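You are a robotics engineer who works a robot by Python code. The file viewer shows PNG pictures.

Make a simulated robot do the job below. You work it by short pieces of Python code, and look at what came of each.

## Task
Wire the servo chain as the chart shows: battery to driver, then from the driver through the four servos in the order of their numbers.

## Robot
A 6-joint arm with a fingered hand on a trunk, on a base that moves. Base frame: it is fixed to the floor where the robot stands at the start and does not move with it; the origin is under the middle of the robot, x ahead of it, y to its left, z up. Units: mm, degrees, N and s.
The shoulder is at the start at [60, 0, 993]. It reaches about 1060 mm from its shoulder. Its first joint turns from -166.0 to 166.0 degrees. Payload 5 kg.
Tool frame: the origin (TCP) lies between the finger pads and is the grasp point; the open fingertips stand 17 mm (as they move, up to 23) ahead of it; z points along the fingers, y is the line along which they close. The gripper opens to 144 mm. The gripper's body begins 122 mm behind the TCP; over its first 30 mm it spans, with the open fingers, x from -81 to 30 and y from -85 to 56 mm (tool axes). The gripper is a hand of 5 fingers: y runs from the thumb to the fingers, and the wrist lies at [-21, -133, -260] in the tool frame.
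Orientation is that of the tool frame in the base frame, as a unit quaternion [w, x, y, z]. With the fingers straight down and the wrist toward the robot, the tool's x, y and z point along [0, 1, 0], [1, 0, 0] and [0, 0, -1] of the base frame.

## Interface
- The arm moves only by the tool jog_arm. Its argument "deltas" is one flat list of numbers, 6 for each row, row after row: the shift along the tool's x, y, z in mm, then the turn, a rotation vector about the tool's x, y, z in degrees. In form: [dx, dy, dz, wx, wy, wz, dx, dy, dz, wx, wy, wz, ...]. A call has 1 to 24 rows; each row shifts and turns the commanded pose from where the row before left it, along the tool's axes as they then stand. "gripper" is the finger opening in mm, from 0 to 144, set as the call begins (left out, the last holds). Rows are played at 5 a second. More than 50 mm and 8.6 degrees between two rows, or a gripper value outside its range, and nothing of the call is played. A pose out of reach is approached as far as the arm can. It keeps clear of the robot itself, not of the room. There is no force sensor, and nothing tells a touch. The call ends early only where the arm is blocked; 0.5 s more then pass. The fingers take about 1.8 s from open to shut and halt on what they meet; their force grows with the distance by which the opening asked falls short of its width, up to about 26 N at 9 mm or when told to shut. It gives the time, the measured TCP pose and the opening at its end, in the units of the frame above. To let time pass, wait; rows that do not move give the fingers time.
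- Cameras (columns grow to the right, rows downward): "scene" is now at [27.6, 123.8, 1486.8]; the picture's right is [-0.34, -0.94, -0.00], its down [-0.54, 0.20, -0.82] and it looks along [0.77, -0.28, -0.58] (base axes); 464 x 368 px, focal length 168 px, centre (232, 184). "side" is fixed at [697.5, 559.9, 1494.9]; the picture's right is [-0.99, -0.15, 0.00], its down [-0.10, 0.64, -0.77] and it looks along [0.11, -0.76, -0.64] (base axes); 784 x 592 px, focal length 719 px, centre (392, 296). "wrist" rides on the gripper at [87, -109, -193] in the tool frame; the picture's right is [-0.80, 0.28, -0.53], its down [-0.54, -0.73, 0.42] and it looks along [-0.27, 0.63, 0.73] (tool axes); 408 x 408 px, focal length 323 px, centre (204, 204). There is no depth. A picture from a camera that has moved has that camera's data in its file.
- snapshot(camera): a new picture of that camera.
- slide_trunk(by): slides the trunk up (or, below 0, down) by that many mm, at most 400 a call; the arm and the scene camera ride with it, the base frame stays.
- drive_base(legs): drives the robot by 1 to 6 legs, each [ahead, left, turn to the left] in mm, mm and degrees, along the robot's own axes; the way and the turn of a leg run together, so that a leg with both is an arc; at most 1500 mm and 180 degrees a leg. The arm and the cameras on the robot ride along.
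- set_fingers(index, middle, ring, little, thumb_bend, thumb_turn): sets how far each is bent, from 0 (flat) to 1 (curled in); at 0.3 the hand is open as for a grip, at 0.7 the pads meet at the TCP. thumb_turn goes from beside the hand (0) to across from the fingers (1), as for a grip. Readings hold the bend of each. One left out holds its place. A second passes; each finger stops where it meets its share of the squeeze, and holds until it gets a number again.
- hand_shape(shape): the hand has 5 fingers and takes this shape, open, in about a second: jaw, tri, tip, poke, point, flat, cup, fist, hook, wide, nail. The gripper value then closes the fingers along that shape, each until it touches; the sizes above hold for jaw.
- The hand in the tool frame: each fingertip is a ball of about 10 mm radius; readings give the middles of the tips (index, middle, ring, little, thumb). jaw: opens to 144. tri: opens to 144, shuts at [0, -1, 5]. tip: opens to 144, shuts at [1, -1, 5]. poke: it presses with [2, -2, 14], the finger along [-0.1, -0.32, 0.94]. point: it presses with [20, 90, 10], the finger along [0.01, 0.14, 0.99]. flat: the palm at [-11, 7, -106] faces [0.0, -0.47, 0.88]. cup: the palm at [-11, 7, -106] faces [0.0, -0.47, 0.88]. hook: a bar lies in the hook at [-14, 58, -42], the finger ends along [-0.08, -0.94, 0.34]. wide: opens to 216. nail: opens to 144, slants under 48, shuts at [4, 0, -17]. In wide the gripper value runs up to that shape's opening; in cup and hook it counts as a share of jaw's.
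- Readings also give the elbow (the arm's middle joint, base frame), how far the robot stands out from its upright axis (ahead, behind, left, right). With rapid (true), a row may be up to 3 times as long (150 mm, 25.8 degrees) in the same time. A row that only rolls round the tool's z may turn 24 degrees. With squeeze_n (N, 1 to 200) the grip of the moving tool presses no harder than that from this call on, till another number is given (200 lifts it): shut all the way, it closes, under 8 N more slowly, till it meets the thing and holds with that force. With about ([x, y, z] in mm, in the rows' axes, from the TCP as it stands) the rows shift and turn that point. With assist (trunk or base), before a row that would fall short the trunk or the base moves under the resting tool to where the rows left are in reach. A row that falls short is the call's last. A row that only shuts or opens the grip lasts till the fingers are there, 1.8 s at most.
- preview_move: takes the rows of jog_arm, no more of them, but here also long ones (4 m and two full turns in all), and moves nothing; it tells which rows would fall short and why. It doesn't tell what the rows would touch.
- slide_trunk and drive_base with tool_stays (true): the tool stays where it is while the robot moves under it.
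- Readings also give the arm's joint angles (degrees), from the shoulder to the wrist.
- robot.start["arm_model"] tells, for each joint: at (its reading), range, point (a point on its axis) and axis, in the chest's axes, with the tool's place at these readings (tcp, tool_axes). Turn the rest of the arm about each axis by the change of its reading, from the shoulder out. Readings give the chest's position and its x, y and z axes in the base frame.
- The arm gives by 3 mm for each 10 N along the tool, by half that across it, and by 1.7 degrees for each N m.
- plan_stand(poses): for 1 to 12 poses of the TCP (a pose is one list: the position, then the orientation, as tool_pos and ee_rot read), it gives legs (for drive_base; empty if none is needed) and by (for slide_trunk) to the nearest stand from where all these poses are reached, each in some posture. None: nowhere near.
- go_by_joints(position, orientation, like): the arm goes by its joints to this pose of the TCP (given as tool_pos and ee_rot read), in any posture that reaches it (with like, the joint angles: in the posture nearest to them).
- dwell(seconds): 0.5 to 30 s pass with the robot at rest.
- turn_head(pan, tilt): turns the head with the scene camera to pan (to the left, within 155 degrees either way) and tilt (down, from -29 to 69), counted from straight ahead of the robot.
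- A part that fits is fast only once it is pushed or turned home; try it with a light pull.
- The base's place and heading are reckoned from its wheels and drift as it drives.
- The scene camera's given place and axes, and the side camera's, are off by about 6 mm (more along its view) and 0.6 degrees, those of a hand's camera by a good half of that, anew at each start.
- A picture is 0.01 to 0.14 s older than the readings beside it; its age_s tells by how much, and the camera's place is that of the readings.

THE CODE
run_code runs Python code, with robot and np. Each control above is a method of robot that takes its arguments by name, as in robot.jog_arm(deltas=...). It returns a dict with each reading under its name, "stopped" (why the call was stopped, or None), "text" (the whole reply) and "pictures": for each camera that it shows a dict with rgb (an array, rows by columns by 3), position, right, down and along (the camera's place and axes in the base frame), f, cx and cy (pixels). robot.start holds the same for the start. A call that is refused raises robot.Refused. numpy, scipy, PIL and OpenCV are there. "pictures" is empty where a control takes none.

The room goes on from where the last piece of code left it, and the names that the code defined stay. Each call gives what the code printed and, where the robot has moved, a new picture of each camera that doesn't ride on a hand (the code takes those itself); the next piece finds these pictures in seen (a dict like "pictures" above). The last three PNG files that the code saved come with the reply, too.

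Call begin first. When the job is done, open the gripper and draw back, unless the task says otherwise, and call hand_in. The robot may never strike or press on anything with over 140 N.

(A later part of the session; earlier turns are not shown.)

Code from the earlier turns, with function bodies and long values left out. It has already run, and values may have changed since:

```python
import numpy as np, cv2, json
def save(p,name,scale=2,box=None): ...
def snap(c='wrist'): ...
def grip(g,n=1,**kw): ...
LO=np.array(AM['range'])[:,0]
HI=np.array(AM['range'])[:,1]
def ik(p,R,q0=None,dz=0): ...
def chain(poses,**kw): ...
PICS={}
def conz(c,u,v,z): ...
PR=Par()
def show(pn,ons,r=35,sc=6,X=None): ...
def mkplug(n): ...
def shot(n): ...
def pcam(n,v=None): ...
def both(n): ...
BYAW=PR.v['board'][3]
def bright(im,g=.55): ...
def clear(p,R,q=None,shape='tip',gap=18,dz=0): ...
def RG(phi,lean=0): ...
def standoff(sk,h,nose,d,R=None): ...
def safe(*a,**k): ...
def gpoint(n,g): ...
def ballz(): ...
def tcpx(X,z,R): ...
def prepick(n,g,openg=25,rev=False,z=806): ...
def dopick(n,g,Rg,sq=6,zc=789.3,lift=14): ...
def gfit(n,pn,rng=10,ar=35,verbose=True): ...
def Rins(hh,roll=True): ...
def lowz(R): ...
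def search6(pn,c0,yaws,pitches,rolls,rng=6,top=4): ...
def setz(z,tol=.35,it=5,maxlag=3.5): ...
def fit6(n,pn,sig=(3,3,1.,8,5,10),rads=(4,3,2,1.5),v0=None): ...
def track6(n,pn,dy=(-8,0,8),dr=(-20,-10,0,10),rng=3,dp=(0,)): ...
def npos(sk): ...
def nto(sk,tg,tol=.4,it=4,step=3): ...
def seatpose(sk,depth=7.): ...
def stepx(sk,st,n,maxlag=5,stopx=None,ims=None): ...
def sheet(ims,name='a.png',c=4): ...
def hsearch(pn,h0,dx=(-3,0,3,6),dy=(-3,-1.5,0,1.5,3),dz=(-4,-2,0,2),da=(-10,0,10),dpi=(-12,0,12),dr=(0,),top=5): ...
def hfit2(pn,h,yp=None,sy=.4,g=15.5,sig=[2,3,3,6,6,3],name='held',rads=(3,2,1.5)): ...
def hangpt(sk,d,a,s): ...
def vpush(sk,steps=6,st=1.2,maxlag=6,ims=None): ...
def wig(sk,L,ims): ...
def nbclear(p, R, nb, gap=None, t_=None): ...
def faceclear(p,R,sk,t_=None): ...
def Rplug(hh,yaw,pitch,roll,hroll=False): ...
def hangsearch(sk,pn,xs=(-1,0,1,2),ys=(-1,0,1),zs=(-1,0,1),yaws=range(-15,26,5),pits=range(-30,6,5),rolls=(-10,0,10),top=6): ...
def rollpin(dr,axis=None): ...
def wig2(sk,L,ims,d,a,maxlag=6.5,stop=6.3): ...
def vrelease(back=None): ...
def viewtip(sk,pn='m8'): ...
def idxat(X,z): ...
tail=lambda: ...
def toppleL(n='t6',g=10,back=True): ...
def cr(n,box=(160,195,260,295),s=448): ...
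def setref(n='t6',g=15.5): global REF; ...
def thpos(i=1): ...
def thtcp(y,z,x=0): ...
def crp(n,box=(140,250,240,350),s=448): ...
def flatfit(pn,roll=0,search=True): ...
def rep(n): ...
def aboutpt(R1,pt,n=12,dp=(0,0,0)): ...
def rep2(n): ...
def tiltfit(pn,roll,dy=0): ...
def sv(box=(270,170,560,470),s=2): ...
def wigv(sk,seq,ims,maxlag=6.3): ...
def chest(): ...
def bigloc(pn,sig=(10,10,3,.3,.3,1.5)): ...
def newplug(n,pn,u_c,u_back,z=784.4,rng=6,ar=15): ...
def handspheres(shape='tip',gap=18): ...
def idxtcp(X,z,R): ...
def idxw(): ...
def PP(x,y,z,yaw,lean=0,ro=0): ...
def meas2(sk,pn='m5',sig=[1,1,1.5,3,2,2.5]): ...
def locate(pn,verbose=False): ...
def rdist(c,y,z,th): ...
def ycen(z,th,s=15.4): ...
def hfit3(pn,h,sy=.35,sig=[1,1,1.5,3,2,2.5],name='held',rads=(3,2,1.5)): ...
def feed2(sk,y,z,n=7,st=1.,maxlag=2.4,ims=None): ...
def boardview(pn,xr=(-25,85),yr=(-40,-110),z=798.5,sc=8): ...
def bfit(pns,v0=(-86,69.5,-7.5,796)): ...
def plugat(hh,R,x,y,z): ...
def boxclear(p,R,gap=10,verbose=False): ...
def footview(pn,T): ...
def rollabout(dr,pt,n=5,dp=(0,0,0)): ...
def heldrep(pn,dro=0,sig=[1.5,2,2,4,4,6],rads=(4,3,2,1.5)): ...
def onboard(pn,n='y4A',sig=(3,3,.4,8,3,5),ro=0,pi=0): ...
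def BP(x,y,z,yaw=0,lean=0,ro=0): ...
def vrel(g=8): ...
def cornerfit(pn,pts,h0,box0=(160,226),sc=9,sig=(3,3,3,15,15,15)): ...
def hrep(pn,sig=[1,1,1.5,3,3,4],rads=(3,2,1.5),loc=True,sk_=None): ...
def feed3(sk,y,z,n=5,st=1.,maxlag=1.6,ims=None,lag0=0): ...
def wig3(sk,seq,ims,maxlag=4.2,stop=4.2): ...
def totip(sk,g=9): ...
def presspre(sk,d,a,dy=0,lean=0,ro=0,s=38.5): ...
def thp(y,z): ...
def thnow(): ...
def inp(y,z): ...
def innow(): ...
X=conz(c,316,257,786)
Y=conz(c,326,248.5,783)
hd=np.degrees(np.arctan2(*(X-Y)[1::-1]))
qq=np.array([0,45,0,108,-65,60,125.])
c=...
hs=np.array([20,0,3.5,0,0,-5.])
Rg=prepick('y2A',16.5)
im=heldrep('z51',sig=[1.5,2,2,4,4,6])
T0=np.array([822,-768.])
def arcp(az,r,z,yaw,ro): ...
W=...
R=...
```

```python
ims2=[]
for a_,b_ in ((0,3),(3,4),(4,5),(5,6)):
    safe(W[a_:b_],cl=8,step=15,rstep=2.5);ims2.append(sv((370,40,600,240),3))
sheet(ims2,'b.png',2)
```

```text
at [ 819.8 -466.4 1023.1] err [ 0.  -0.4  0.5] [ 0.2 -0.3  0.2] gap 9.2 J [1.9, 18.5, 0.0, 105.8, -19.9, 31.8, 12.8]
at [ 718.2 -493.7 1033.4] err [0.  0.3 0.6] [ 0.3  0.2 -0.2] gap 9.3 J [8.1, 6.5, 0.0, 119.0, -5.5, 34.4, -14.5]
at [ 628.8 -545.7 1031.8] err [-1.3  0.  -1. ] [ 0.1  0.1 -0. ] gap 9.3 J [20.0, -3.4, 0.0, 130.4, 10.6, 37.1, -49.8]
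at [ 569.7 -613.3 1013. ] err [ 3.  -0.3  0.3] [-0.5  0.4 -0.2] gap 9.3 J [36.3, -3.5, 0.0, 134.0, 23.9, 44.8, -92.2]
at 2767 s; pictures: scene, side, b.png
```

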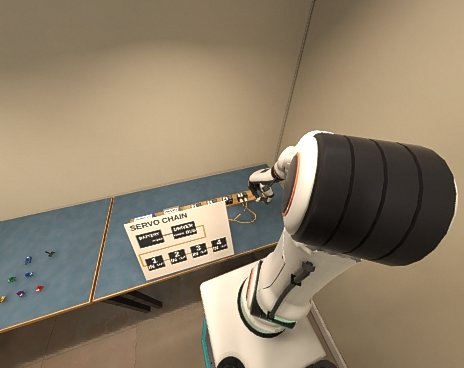

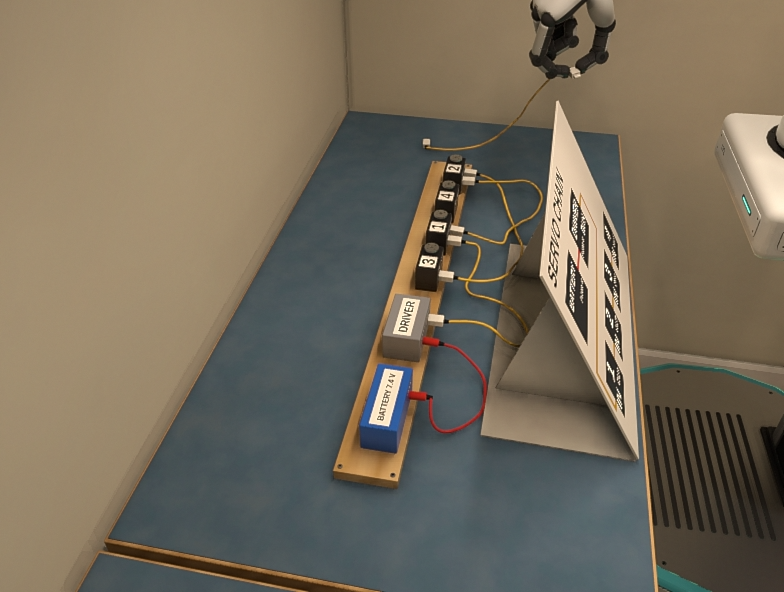

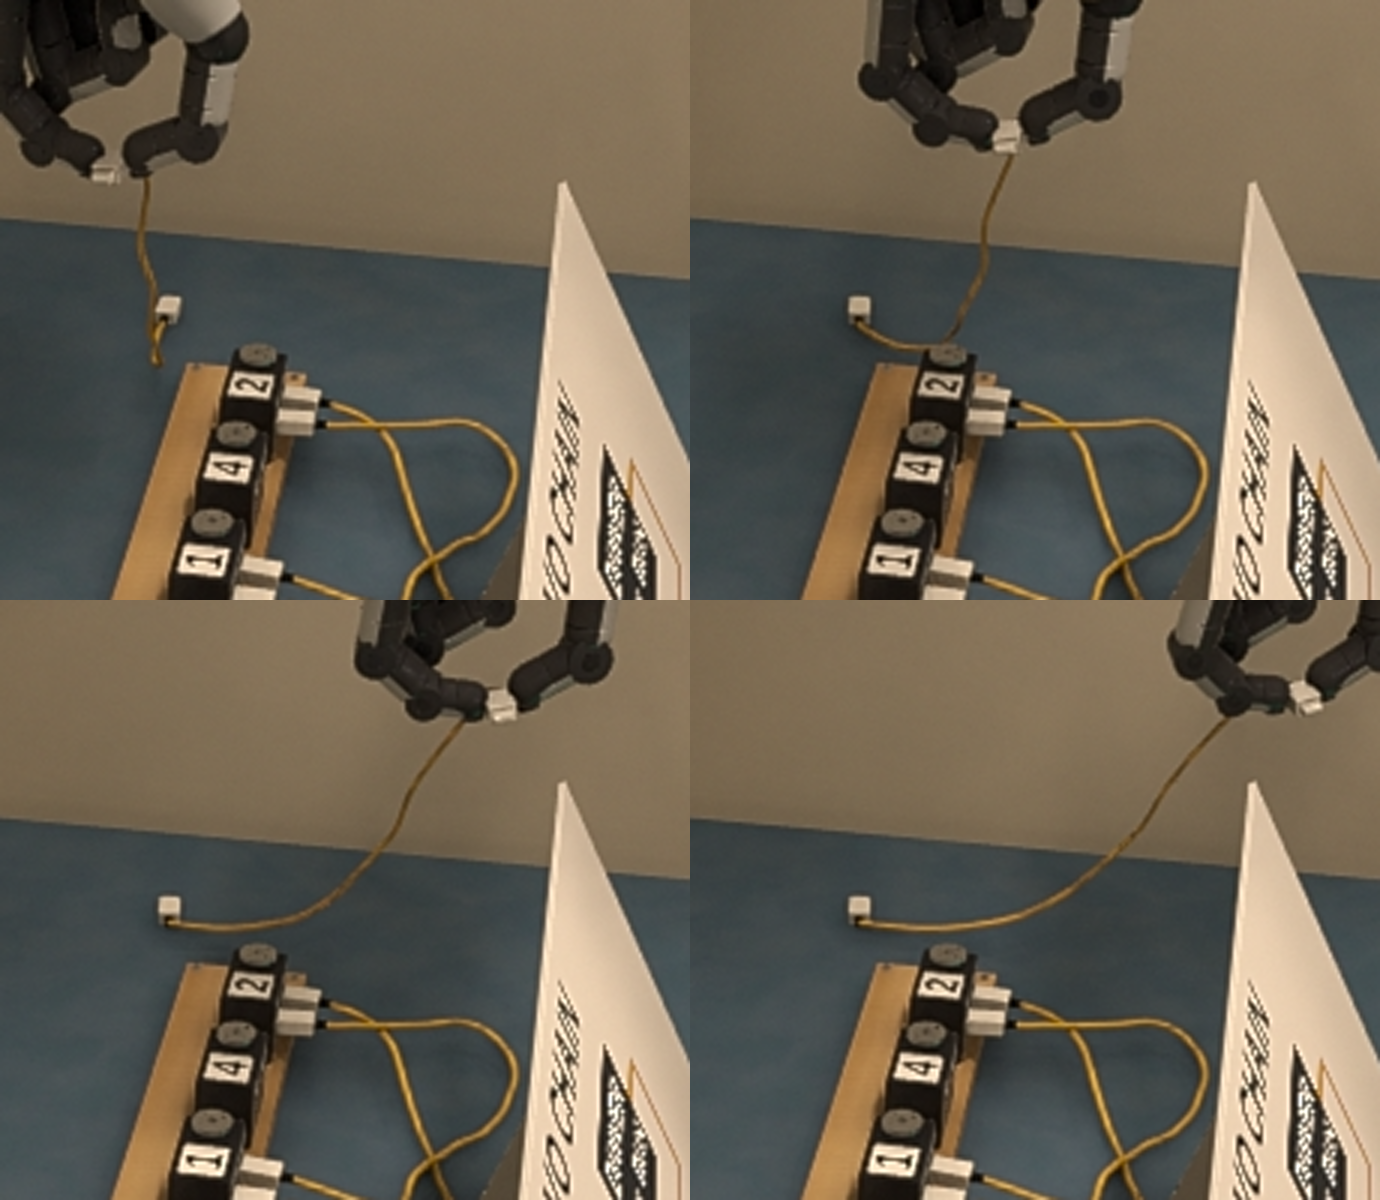

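```python
LO0=LO.copy();HI0=HI.copy();HI[6]=260
qq=np.array([10,45,0,110,-60,60,130.])
for x,y in ((680,-690),(650,-700),(700,-720)):
    row=[]
    for yaw in (-30,-45,-60,-75,-90):
        p,R=PP(x,y,789,yaw);q,e=ik(p,R,qq);c=clear(p,R,q,'nail',25);row.append((int(q[4]),int(q[5]),int(q[6]),c['chart'],c['dev']))
    print(x,y,row)
HI[:]=HI0
W=[PP(500,-625,1000,112,0,8),PP(475,-640,960,118,0,5),PP(520,-660,900,110,0,6),PP(560,-660,880,92,0,14),PP(575,-650,880,80,0,18),PP(595,-640,880,65,0,20),PP(625,-610,880,45,0,20),PP(660,-570,880,22,-3,12),PP(705,-490,890,5,-8,6)]
for (p,R),(m,q) in zip(W,chain(W)): print('  ',np.round(p),{k:m[k] for k in ('chart','table','wall','rwall','dev','jump','err','j6')},np.round(q))
```

```text
680 -690 [(-63, 60, 128, 83, 3), (-55, 70, 128, 104, -6), (-50, 79, 130, 123, 1), (-45, 87, 133, 143, 16), (-40, 94, 137, 159, 31)]
650 -700 [(-65, 57, 131, 83, 34), (-56, 66, 130, 101, 25), (-50, 75, 132, 125, 24), (-44, 82, 135, 145, 32), (-39, 89, 139, 166, 46)]
700 -720 [(-63, 62, 123, 110, 10), (-56, 72, 123, 126, 19), (-51, 82, 125, 143, 30), (-47, 91, 128, 157, 39), (-43, 99, 133, 170, 29)]
   [ 500. -629.  983.] {'chart': 135, 'table': 207, 'wall': 386, 'rwall': 139, 'dev': 222, 'jump': 7, 'err': np.float64(0.0), 'j6': 45} [  49.   -5.    0.  142.   31.   48. -117.]
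   [ 476. -643.  943.] {'chart': 154, 'table': 168, 'wall': 451, 'rwall': 108, 'dev': 237, 'jump': 11, 'err': np.float64(0.0), 'j6': 49} [  56.    3.    0.  142.   37.   51. -138.]
   [ 520. -664.  883.] {'chart': 163, 'table': 108, 'wall': 421, 'rwall': 104, 'dev': 162, 'jump': 5, 'err': np.float64(0.0), 'j6': 38} [  51.   16.    0.  138.   55.   38. -139.]
   [ 557. -664.  863.] {'chart': 156, 'table': 86, 'wall': 382, 'rwall': 114, 'dev': 108, 'jump': 11, 'err': np.float64(0.0), 'j6': 21} [  40.   19.    0.  134.   55.   21. -104.]
   [ 570. -653.  863.] {'chart': 114, 'table': 85, 'wall': 367, 'rwall': 144, 'dev': 94, 'jump': 15, 'err': np.float64(0.0), 'j6': 15} [ 35.  20.   0. 133.  34.  15. -65.]
   [ 589. -641.  863.] {'chart': 84, 'table': 84, 'wall': 348, 'rwall': 144, 'dev': 83, 'jump': 17, 'err': np.float64(0.0), 'j6': 14} [ 30.  20.   0. 131.   5.  14. -17.]
   [ 619. -609.  863.] {'chart': 68, 'table': 84, 'wall': 331, 'rwall': 149, 'dev': 68, 'jump': 16, 'err': np.float64(0.0), 'j6': 14} [ 22.  21.   0. 130. -30.  17.  42.]
   [ 657. -569.  863.] {'chart': 63, 'table': 85, 'wall': 308, 'rwall': 177, 'dev': 59, 'jump': 17, 'err': np.float64(0.0), 'j6': 17} [  9.  22.   0. 131. -68.  26. 109.]
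   [ 704. -489.  872.] {'chart': -3, 'table': 89, 'wall': 260, 'rwall': 248, 'dev': 45, 'jump': 8, 'err': np.float64(0.0), 'j6': 30} [ -8.  26.   0. 124. -69.  44. 132.]
at 2767 s; pictures: none, as the robot has not moved
```

```python
ims2=[]
for a_,b_ in ((0,2),(2,4),(4,6),(6,8)):
    safe(W[a_:b_],cl=8,step=15,rstep=2.5);ims2.append(sv((370,80,630,280),3))
sheet(ims2,'b.png',2);im=heldrep('z52',sig=[1.5,2,2,4,4,6])
```

```text
at [ 477.7 -643.4  942.1] err [ 1.5 -0.1 -0.5] [ 0.1 -0.1  0.2] gap 9.3 J [55.8, 2.7, 0.0, 142.4, 36.9, 50.8, -137.7]
at [ 557.9 -666.   863.7] err [ 1.  -2.4  0.8] [-0.  -0.3 -0.2] gap 9.3 J [40.3, 19.0, 0.0, 134.3, 54.9, 20.7, -104.1]
at [ 590.  -641.   864.2] err [1.  0.1 0.9] [ 0.1 -0.1 -0.1] gap 8.6 J [30.1, 20.1, 0.0, 130.9, 4.3, 14.1, -16.3]
at [ 657.3 -567.9  862.8] err [0.7 0.6 0.2] [-0.2 -0.1  0.1] gap 9.0 J [9.0, 21.5, 0.0, 131.1, -68.3, 26.2, 109.5]
  held@ z52 [19.4, -0.6, 9.8, -0.7, 0.3, -0.8] +- [0.3, 0.3, 0.5, 0.9, 1.4, 1.4] gap 9.0
   world ang [24.8 -2.6 11.1] pos [-62.9  36.  873. ] lag [0.3 0.3 0.1]
at 2781 s; pictures: scene, side, b.png
```

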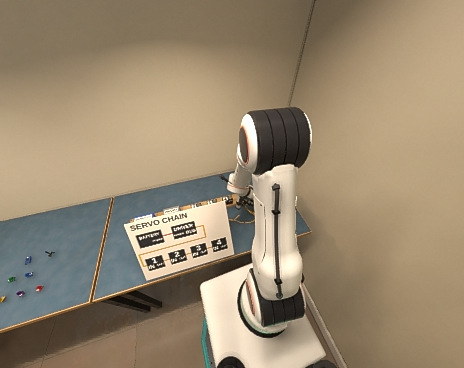

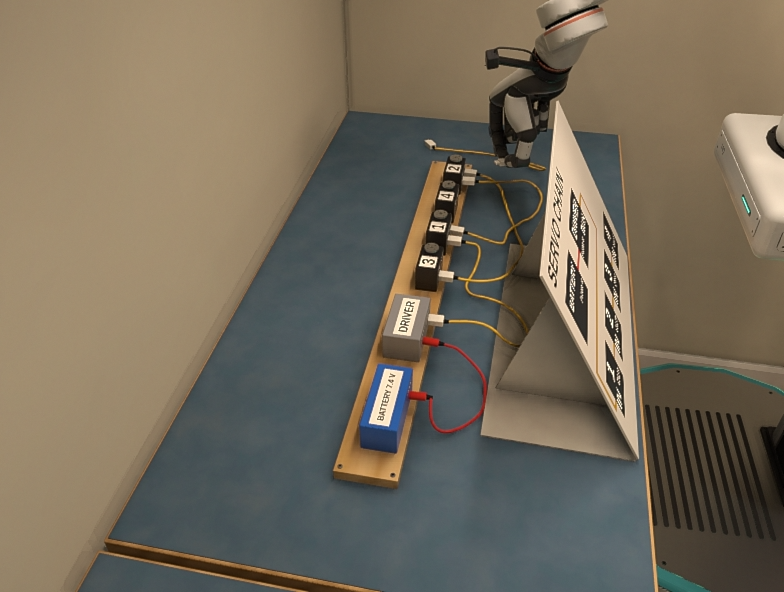

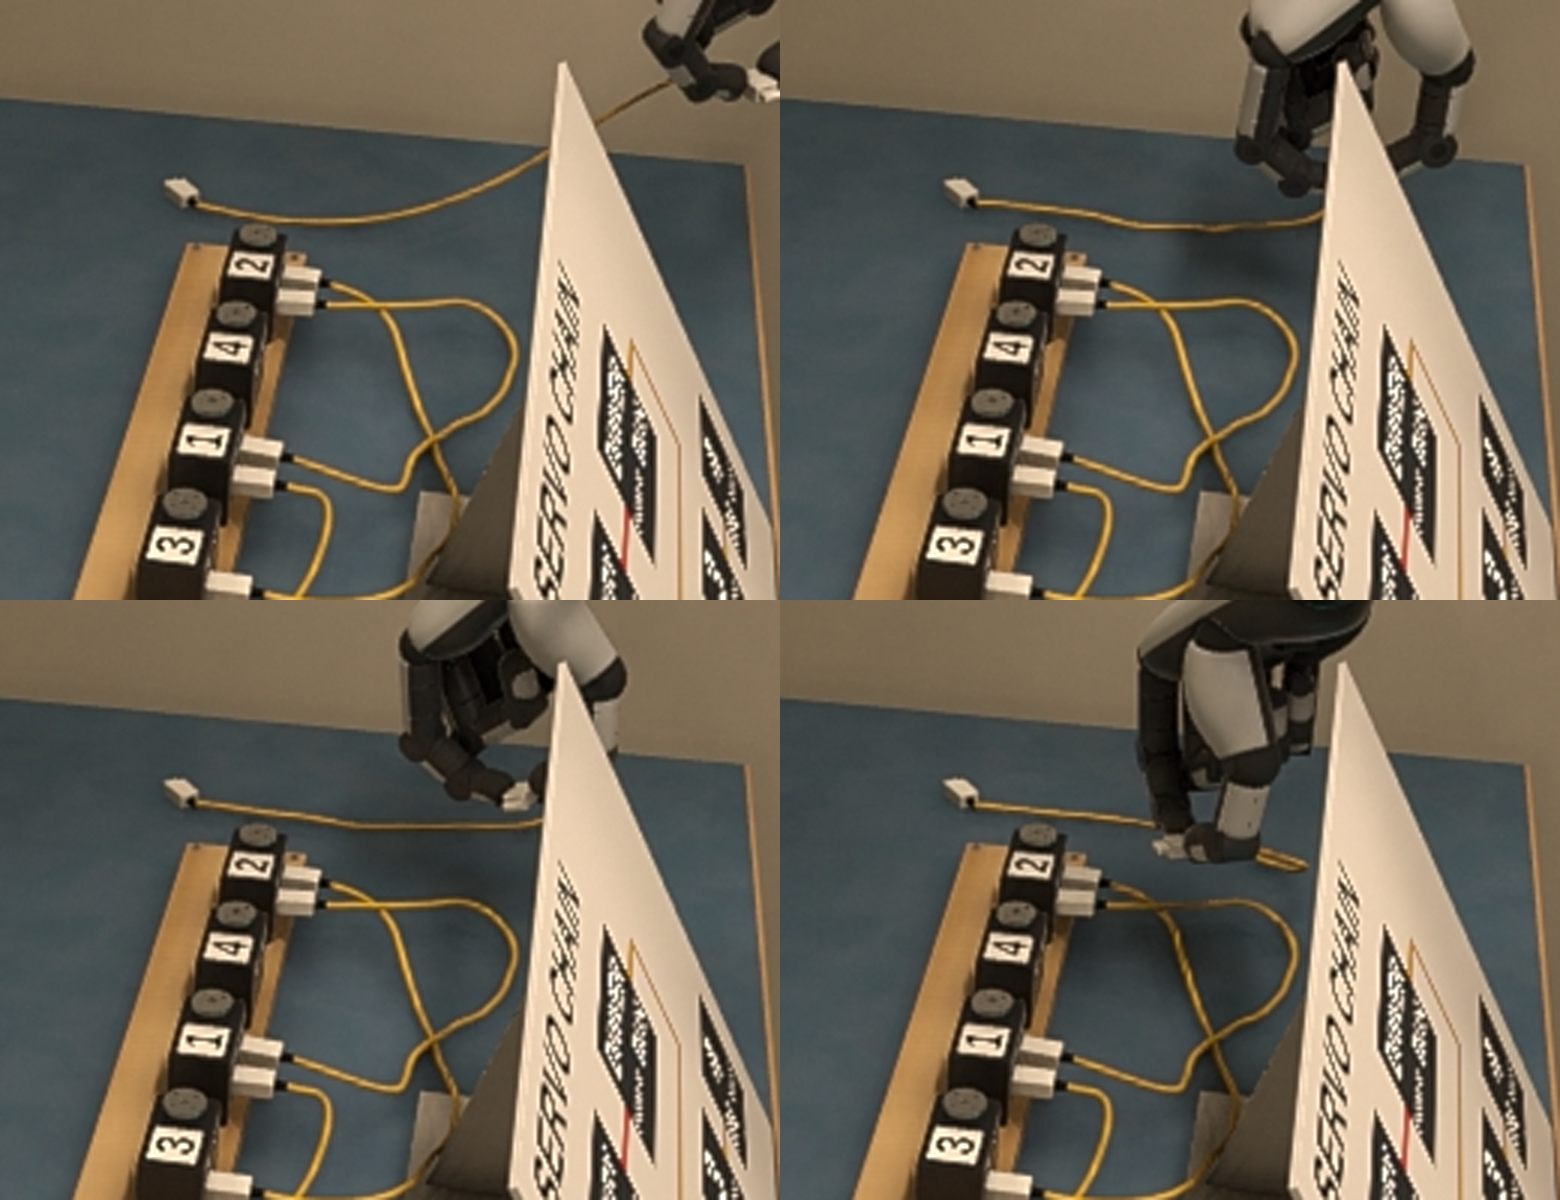

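```python
W=[PP(690,-530,870,5,-6,8),PP(712,-470,865,-6,-8,5),PP(722,-410,860,-6,-8,3),PP(725,-370,858,-6,-6,3),PP(722,-335,855,-6,-5,3)]
for (p,R),(m,q) in zip(W,chain(W)): print('  ',np.round(p),{k:m[k] for k in ('chart','table','wall','rwall','dev','jump','err','j6')},np.round(q))
ims2=[]
for a_,b_ in ((0,2),(2,3)):
    safe(W[a_:b_],cl=5,step=10,rstep=2.5);ims2.append(sv((390,110,590,270),4))
sheet(ims2,'b.png',2);shot('z53');save(PICS['z53']['rgb'],'c.png',2)
```

```text
[ 688. -529.  852.] {'chart': 10, 'table': 78, 'wall': 265, 'rwall': 238, 'dev': 42, 'jump': 6, 'err': np.float64(0.0), 'j6': 29} [ -1.  27.   0. 125. -69.  39. 129.]
   [ 711. -469.  847.] {'chart': 2, 'table': 73, 'wall': 235, 'rwall': 306, 'dev': 26, 'jump': 4, 'err': np.float64(0.0), 'j6': 44} [-12.  33.   0. 117. -64.  52. 137.]
   [ 721. -410.  842.] {'chart': 19, 'table': 69, 'wall': 227, 'rwall': 369, 'dev': 18, 'jump': 3, 'err': np.float64(0.0), 'j6': 55} [-19.  37.   0. 111. -62.  59. 137.]
   [ 723. -370.  840.] {'chart': 27, 'table': 67, 'wall': 220, 'rwall': 430, 'dev': 16, 'jump': 3, 'err': np.float64(0.0), 'j6': 62} [-23.  40.   0. 106. -58.  64. 133.]
   [ 720. -335.  837.] {'chart': 18, 'table': 64, 'wall': 220, 'rwall': 467, 'dev': 18, 'jump': 2, 'err': np.float64(0.0), 'j6': 66} [-26.  42.   0. 103. -56.  67. 132.]
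{'chart': 10, 'dev': 42, 'table': 78, 'wall': 265, 'rwall': 238, 'jump': 6, 'err': np.float64(0.0), 'j6': 29} [ -1.4  27.4   0.  125.3 -69.1  39.3 129.5]
{'chart': 2, 'dev': 26, 'table': 73, 'wall': 235, 'rwall': 306, 'jump': 4, 'err': np.float64(0.0), 'j6': 44} [-11.7  33.3   0.  117.1 -63.8  52.4 136.9]
NOT MOVED
Traceback (most recent call last):
  File "code556", line 5, in <module>
    safe(W[a_:b_],cl=5,step=10,rstep=2.5);ims2.append(sv((390,110,590,270),4))
    ~~~~^^^^^^^^^^^^^^^^^^^^^^^^^^^^^^^^^
  File "code78", line 4, in safe
    if not _safe(*a,**k): raise Halt('safe')
                          ^^^^^^^^^^^^^^^^^^
Halt: safe
at 2781 s; pictures: none, as the robot has not moved
```

```python
W=[PP(680,-530,870,5,5,8),PP(700,-470,865,-6,7,5),PP(712,-410,860,-6,7,3),PP(716,-370,858,-6,6,3),PP(718,-335,855,-6,5,3)]
for (p,R),(m,q) in zip(W,chain(W)): print('  ',np.round(p),{k:m[k] for k in ('chart','table','wall','rwall','dev','jump','err','j6')},np.round(q))
ims2=[]
for a_,b_ in ((0,2),(2,3)):
    safe(W[a_:b_],cl=5,step=10,rstep=2.5);ims2.append(sv((390,110,590,270),4))
sheet(ims2,'b.png',2);shot('z53');save(PICS['z53']['rgb'],'c.png',2)
```

```text
[ 675. -529.  853.] {'chart': 27, 'table': 77, 'wall': 237, 'rwall': 239, 'dev': 49, 'jump': 6, 'err': np.float64(0.0), 'j6': 32} [ -2.  31.   0. 118. -58.  51. 108.]
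   [ 694. -469.  848.] {'chart': 27, 'table': 73, 'wall': 195, 'rwall': 306, 'dev': 36, 'jump': 5, 'err': np.float64(0.0), 'j6': 56} [-10.  38.   0. 107. -53.  66. 111.]
   [ 706. -410.  843.] {'chart': 35, 'table': 69, 'wall': 187, 'rwall': 368, 'dev': 25, 'jump': 2, 'err': np.float64(0.0), 'j6': 68} [-17.  42.   0. 101. -53.  73. 112.]
   [ 711. -370.  841.] {'chart': 39, 'table': 67, 'wall': 188, 'rwall': 429, 'dev': 23, 'jump': 2, 'err': np.float64(0.0), 'j6': 74} [-21.  43.   0.  99. -52.  75. 114.]
   [ 713. -335.  838.] {'chart': 26, 'table': 64, 'wall': 190, 'rwall': 466, 'dev': 21, 'jump': 2, 'err': np.float64(0.0), 'j6': 76} [-24.  45.   0.  96. -51.  76. 116.]
at [ 693.4 -467.7  850. ] err [-1.1  1.2  1.9] [-0.1  0.3  0.1] gap 9.0 J [-9.9, 37.2, 0.0, 107.5, -53.4, 66.8, 110.3]
at [ 706.  -409.1  842.9] err [-0.4  0.4 -0.2] [ 0.4  0.  -0.2] gap 8.8 J [-16.6, 41.3, 0.0, 101.6, -52.6, 72.5, 112.0]
at 2788 s; pictures: scene, side, b.png, c.png
```

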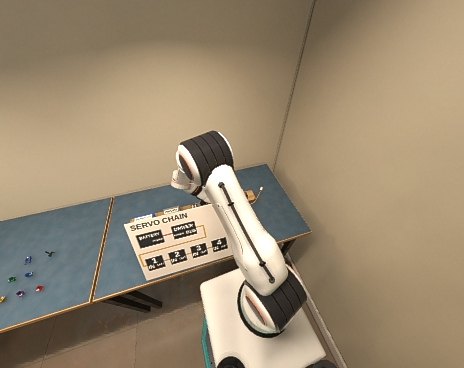

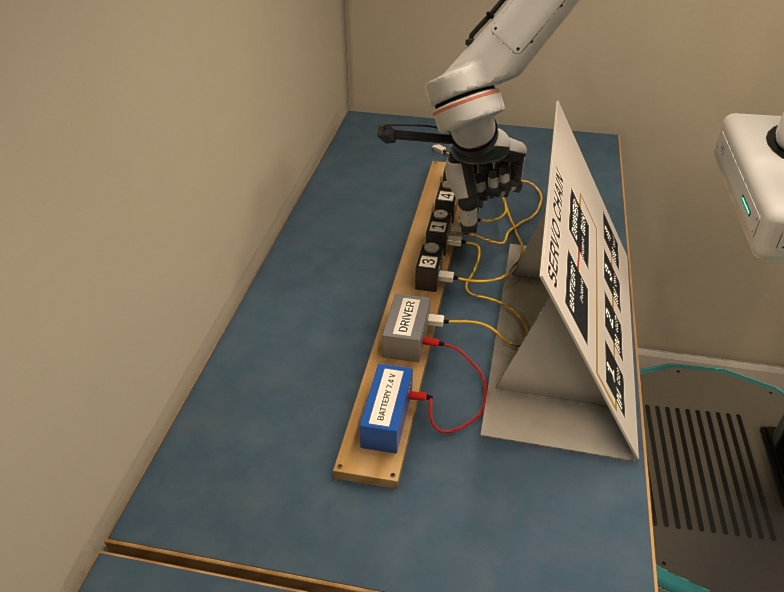

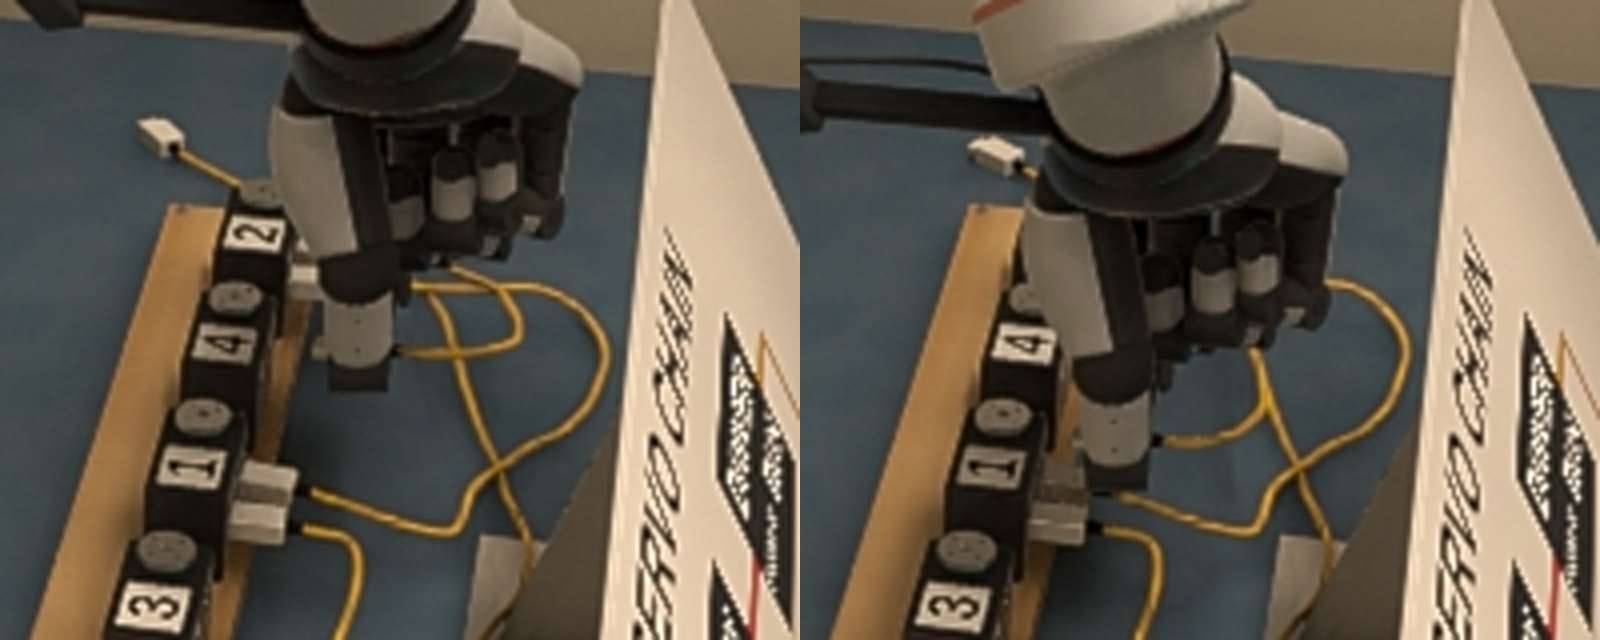

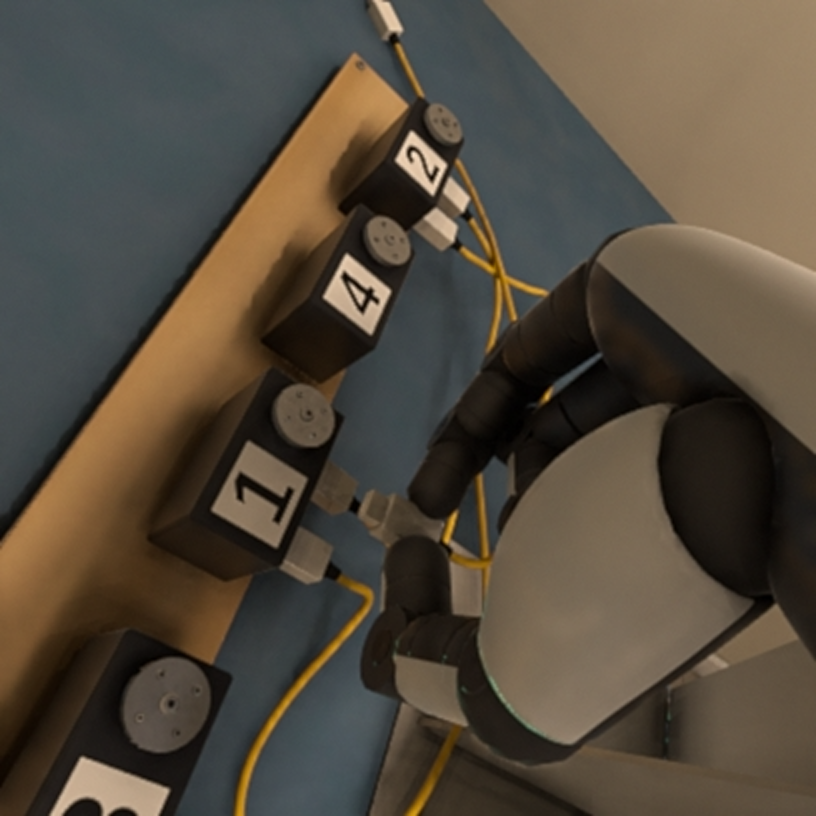

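```python
ims=[]
for p,R in (PP(708,-380,850,-6,8,3),PP(708,-350,850,-6,8,3)):
    safe([(p,R)],cl=5,step=6,rstep=2.5);both('z54');ims.append(cv2.resize(bright(PICS['z54']['rgb'][0:150,150:300],.8),(600,600),interpolation=cv2.INTER_CUBIC))
ims.append(cv2.resize(sv((410,120,510,220),6),(600,600)))
sheet(ims,'a.png',3)
```

```text
at [ 702.4 -379.8  832.5] err [ 0.3 -0.3 -0.7] [-0.1 -0.3  0. ] gap 8.8 J [-19.8, 43.6, 0.0, 99.3, -51.7, 74.7, 112.8]
at [ 701.9 -349.9  833.4] err [-0.2 -0.4  0.2] [-0.1 -0.3  0. ] gap 8.8 J [-22.7, 44.7, 0.0, 97.1, -50.7, 77.0, 113.0]
at 2792 s; pictures: scene, side, a.png
```

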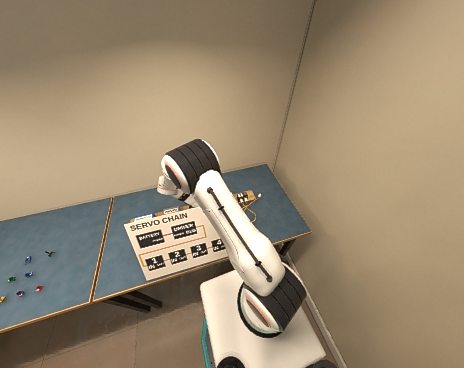

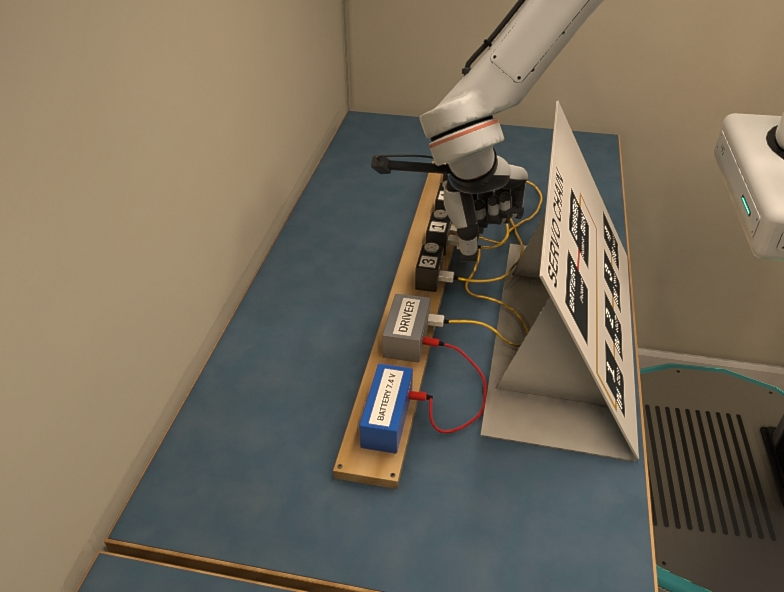

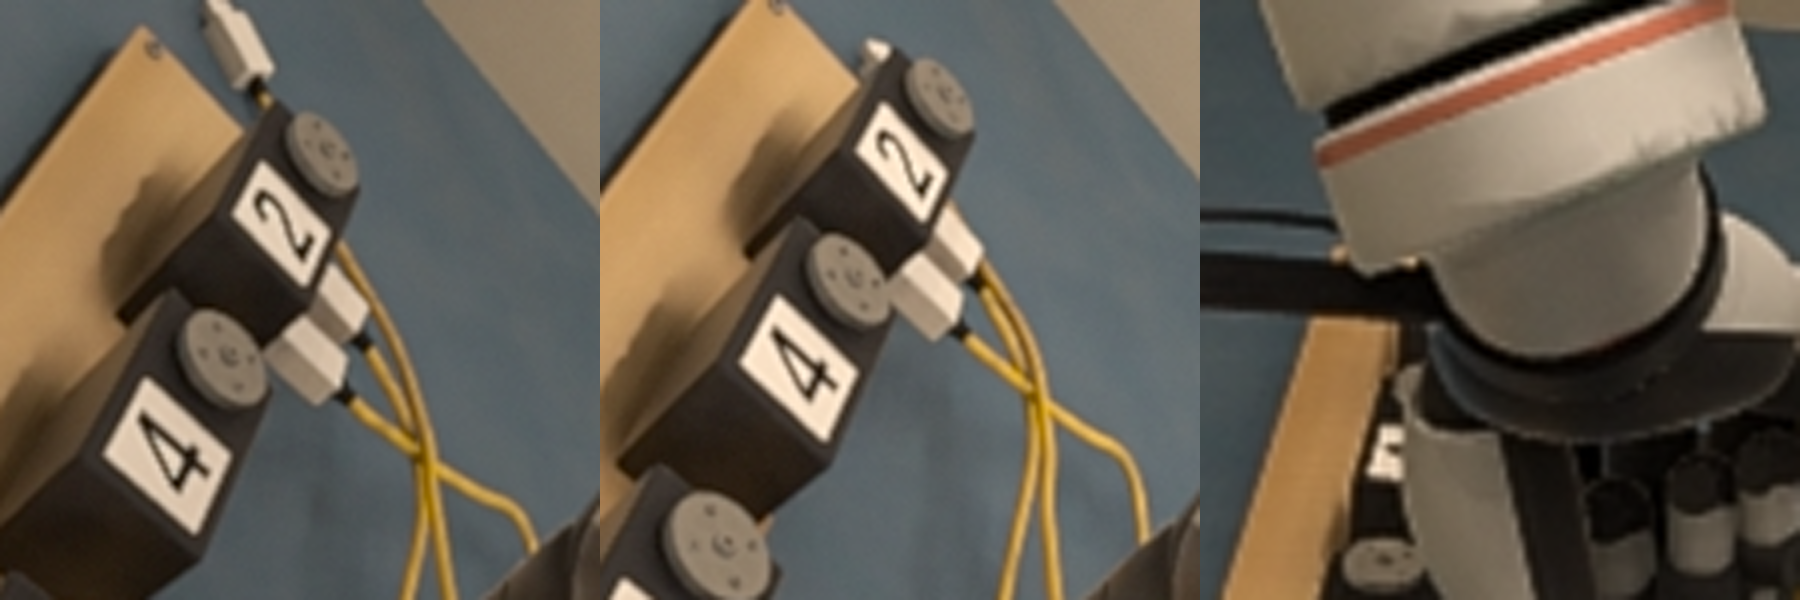

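```python
ims=[]
for p,R in (PP(706,-330,850,-6,9,3),PP(708,-310,850,-6,10,3)):
    safe([(p,R)],cl=5,step=5,rstep=2.5);both('z55');ims.append(cv2.resize(bright(PICS['z55']['rgb'][0:150,150:300],.8),(600,600),interpolation=cv2.INTER_CUBIC))
S=snap('scene');ims.append(cv2.resize(S['rgb'][180:220,235:275],(600,600),interpolation=cv2.INTER_CUBIC))
sheet(ims,'a.png',3);im=heldrep('z55',sig=[1.5,2,2,4,4,6])
```

```text
at [ 699.5 -330.1  833.2] err [-0.3 -0.7 -0.1] [ 0.   0.6 -0.1] gap 8.8 J [-24.3, 46.1, 0.0, 94.3, -49.6, 80.2, 110.8]
at [ 701.1 -309.8  834.6] err [-0.5 -0.4  1.2] [-0.2  0.1 -0.1] gap 8.8 J [-25.9, 47.4, 0.0, 91.6, -49.2, 82.7, 109.8]
  held@ z55 [19.4, -0.4, 9.6, -0.3, 0.3, 2.2] +- [0.3, 0.4, 0.7, 1.2, 1.3, 2.3] gap 8.8
   world ang [-2.9 10.2  5.1] pos [-30.8 288.4 840. ] lag [-0.2 -0.2  0.5]
at 2795 s; pictures: scene, side, a.png
```

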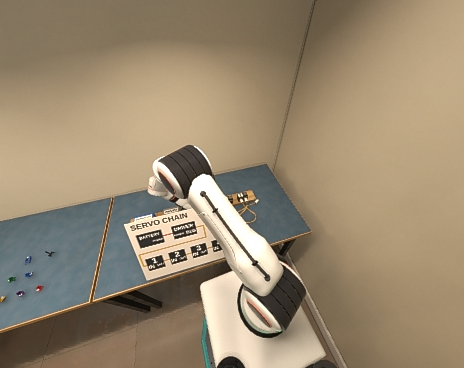

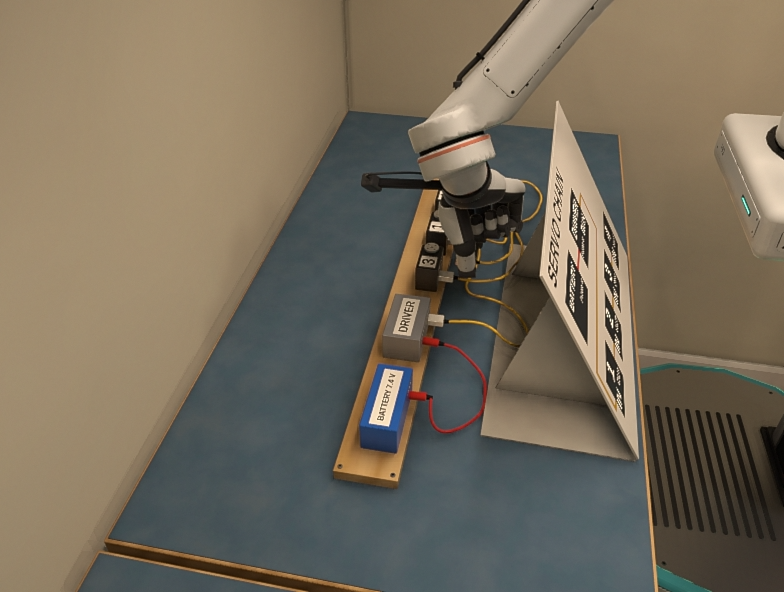

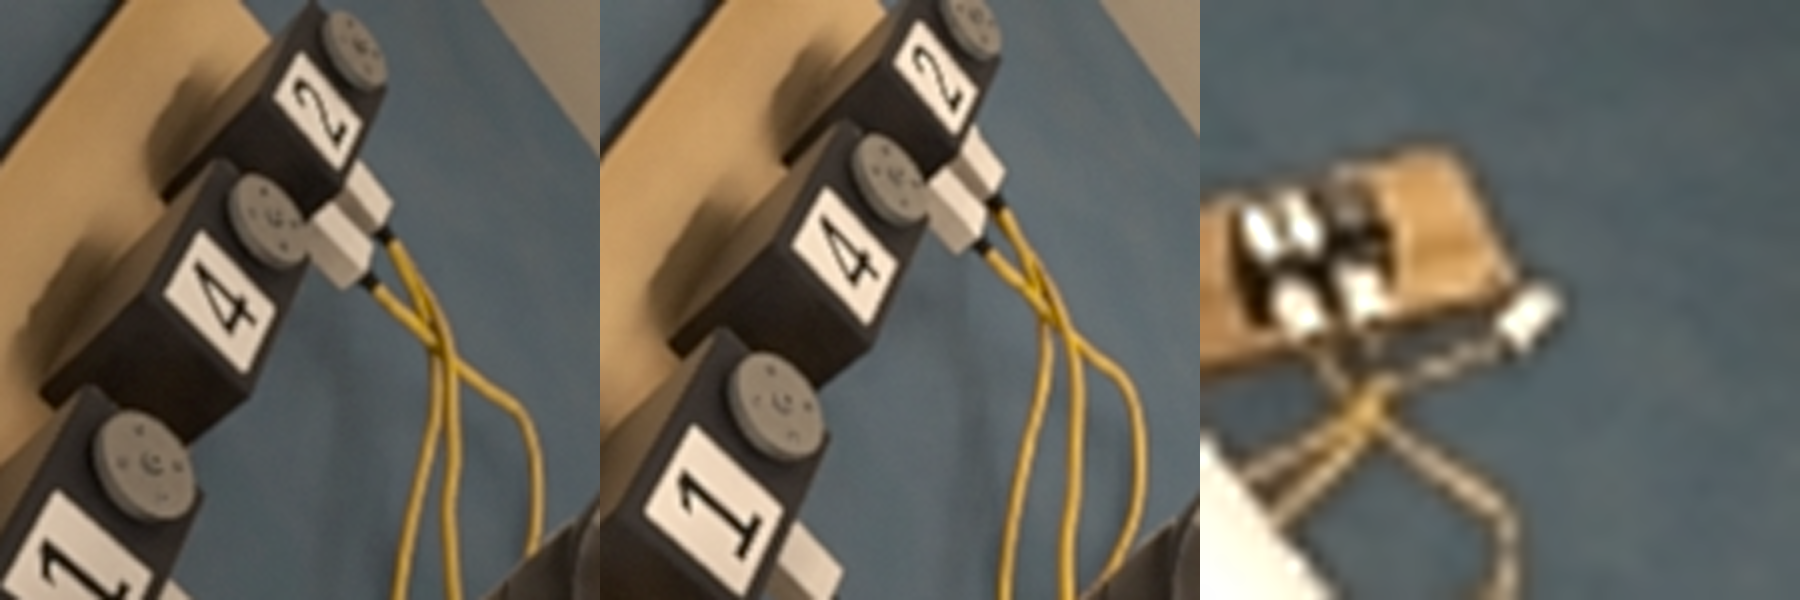

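```python
W=[PP(708,-400,852,-6,8,3),PP(703,-480,852,-7,5,3),PP(702,-522,848,-8,3,3),PP(702,-522,812,-8,2,3),PP(702,-522,798,-8,1.5,3),PP(702,-522,791,-8,1.5,3)]
for (p,R),(m,q) in zip(W,chain(W)): print('  ',np.round(p),{k:m[k] for k in ('chart','table','wall','rwall','dev','jump','err','j6')},np.round(q))
safe(W[:3],cl=5,step=8,rstep=2.5);both('z56');save(PICS['z56']['rgb'],'a.png',2);save(sv((430,140,590,290),6),'b.png',1)
```

```text
[ 702. -399.  835.] {'chart': 21, 'table': 60, 'wall': 188, 'rwall': 418, 'dev': 25, 'jump': 3, 'err': np.float64(0.0), 'j6': 73} [-18.  43.   0. 101. -52.  73. 112.]
   [ 698. -479.  835.] {'chart': 38, 'table': 61, 'wall': 190, 'rwall': 338, 'dev': 25, 'jump': 2, 'err': np.float64(0.0), 'j6': 65} [-10.  39.   0. 108. -56.  65. 116.]
   [ 698. -521.  831.] {'chart': 43, 'table': 57, 'wall': 198, 'rwall': 297, 'dev': 23, 'jump': 2, 'err': np.float64(0.0), 'j6': 61} [ -5.  38.   0. 110. -59.  61. 119.]
   [ 698. -522.  795.] {'chart': 27, 'table': 21, 'wall': 201, 'rwall': 297, 'dev': 18, 'jump': 3, 'err': np.float64(0.0), 'j6': 57} [ -5.  43.   0. 109. -61.  57. 125.]
   [ 698. -522.  781.] {'chart': 18, 'table': 7, 'wall': 205, 'rwall': 297, 'dev': 12, 'jump': 3, 'err': np.float64(0.0), 'j6': 55} [ -5.  45.   0. 109. -62.  55. 127.]
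   [ 698. -522.  774.] {'chart': 15, 'table': 0, 'wall': 205, 'rwall': 297, 'dev': 11, 'jump': 1, 'err': np.float64(0.0), 'j6': 55} [ -5.  46.   0. 109. -62.  55. 128.]
at [ 697.4 -522.   832.2] err [-0.2 -0.5  1.4] [-0.  -0.1 -0.3] gap 7.8 J [-5.3, 38.5, 0.0, 110.0, -59.0, 60.5, 119.1]
at 2802 s; pictures: scene, side, a.png, b.png
```

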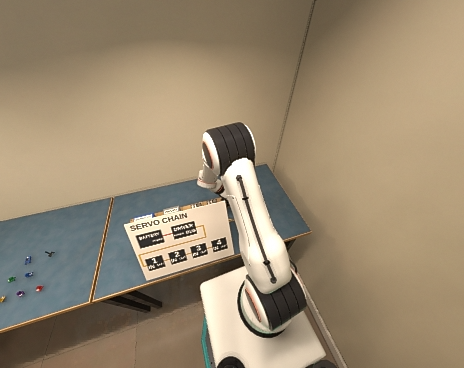

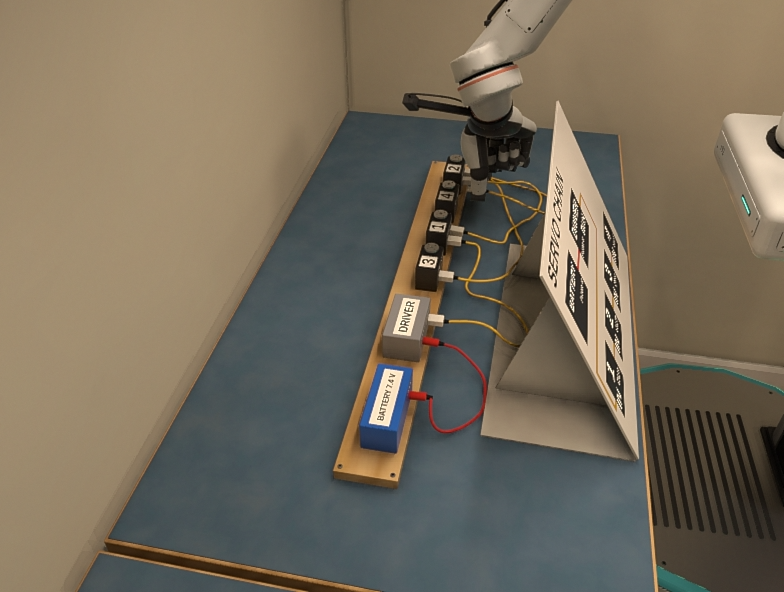

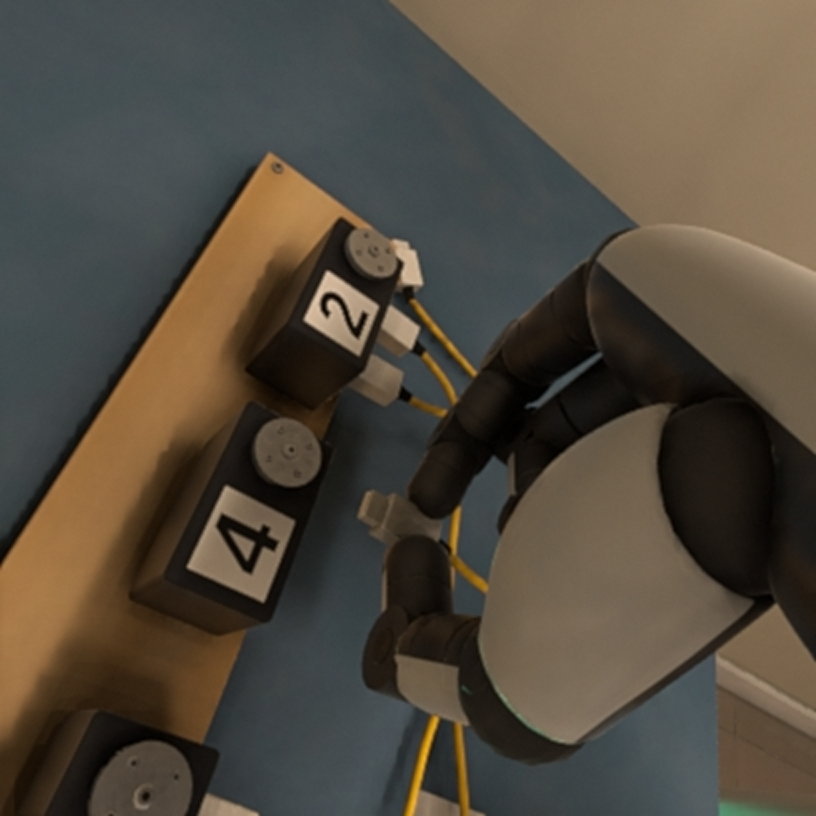

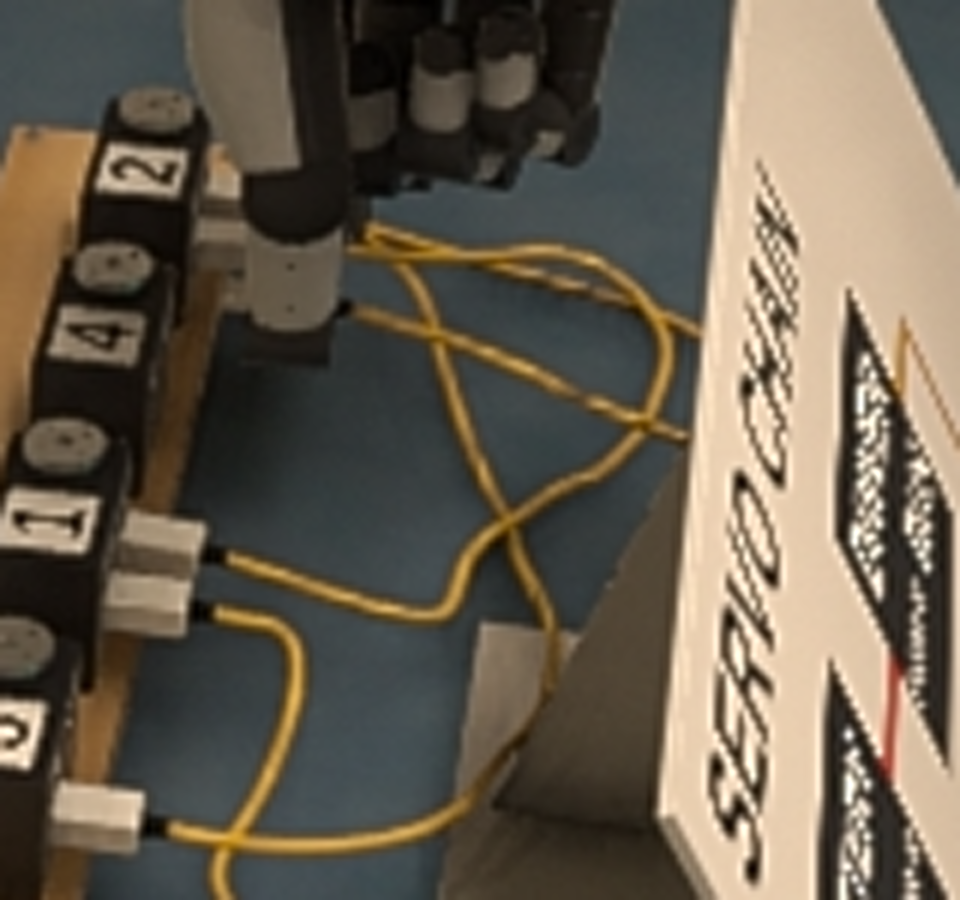

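```python
sk='s4out'
ims=[hrep('z57',sig=[1.5,2,2,4,4,6])]
safe(W[3:5],cl=4,step=5,rstep=2);ims.append(hrep('z58',sig=[1.5,2,2,4,4,6]))
print(ballz())
sheet(ims,'a.png',2);save(PICS['z58']['rgb'],'b.png',2)
```

```text
held@ z57 [19.1, -0.6, 8.9, 0.9, 1.0, 2.7] +- [0.5, 0.7, 1.1, 1.1, 1.3, 2.3] gap 7.8
   ang [-4.   3.9  6.1] tip [-15.6  -2.9  20.4] lag [-0.1 -0.2  0.6]
at [ 698.5 -520.4  780.4] err [ 0.4  1.1 -0.3] [-0.1 -0.1 -0.1] gap 8.4 J [-5.7, 44.7, 0.0, 109.2, -61.9, 55.2, 127.6]
  held@ z58 [19.4, -1.0, 9.6, -0.7, -2.5, -0.9] +- [0.6, 0.8, 1.3, 1.2, 1.2, 2.2] gap 8.4
   ang [-5.8 -0.9  2.4] tip [-15.8  -1.9 -27.1] lag [ 0.1  0.5 -0.1]
797.7406968812573
at 2805 s; pictures: scene, side, a.png, b.png
```

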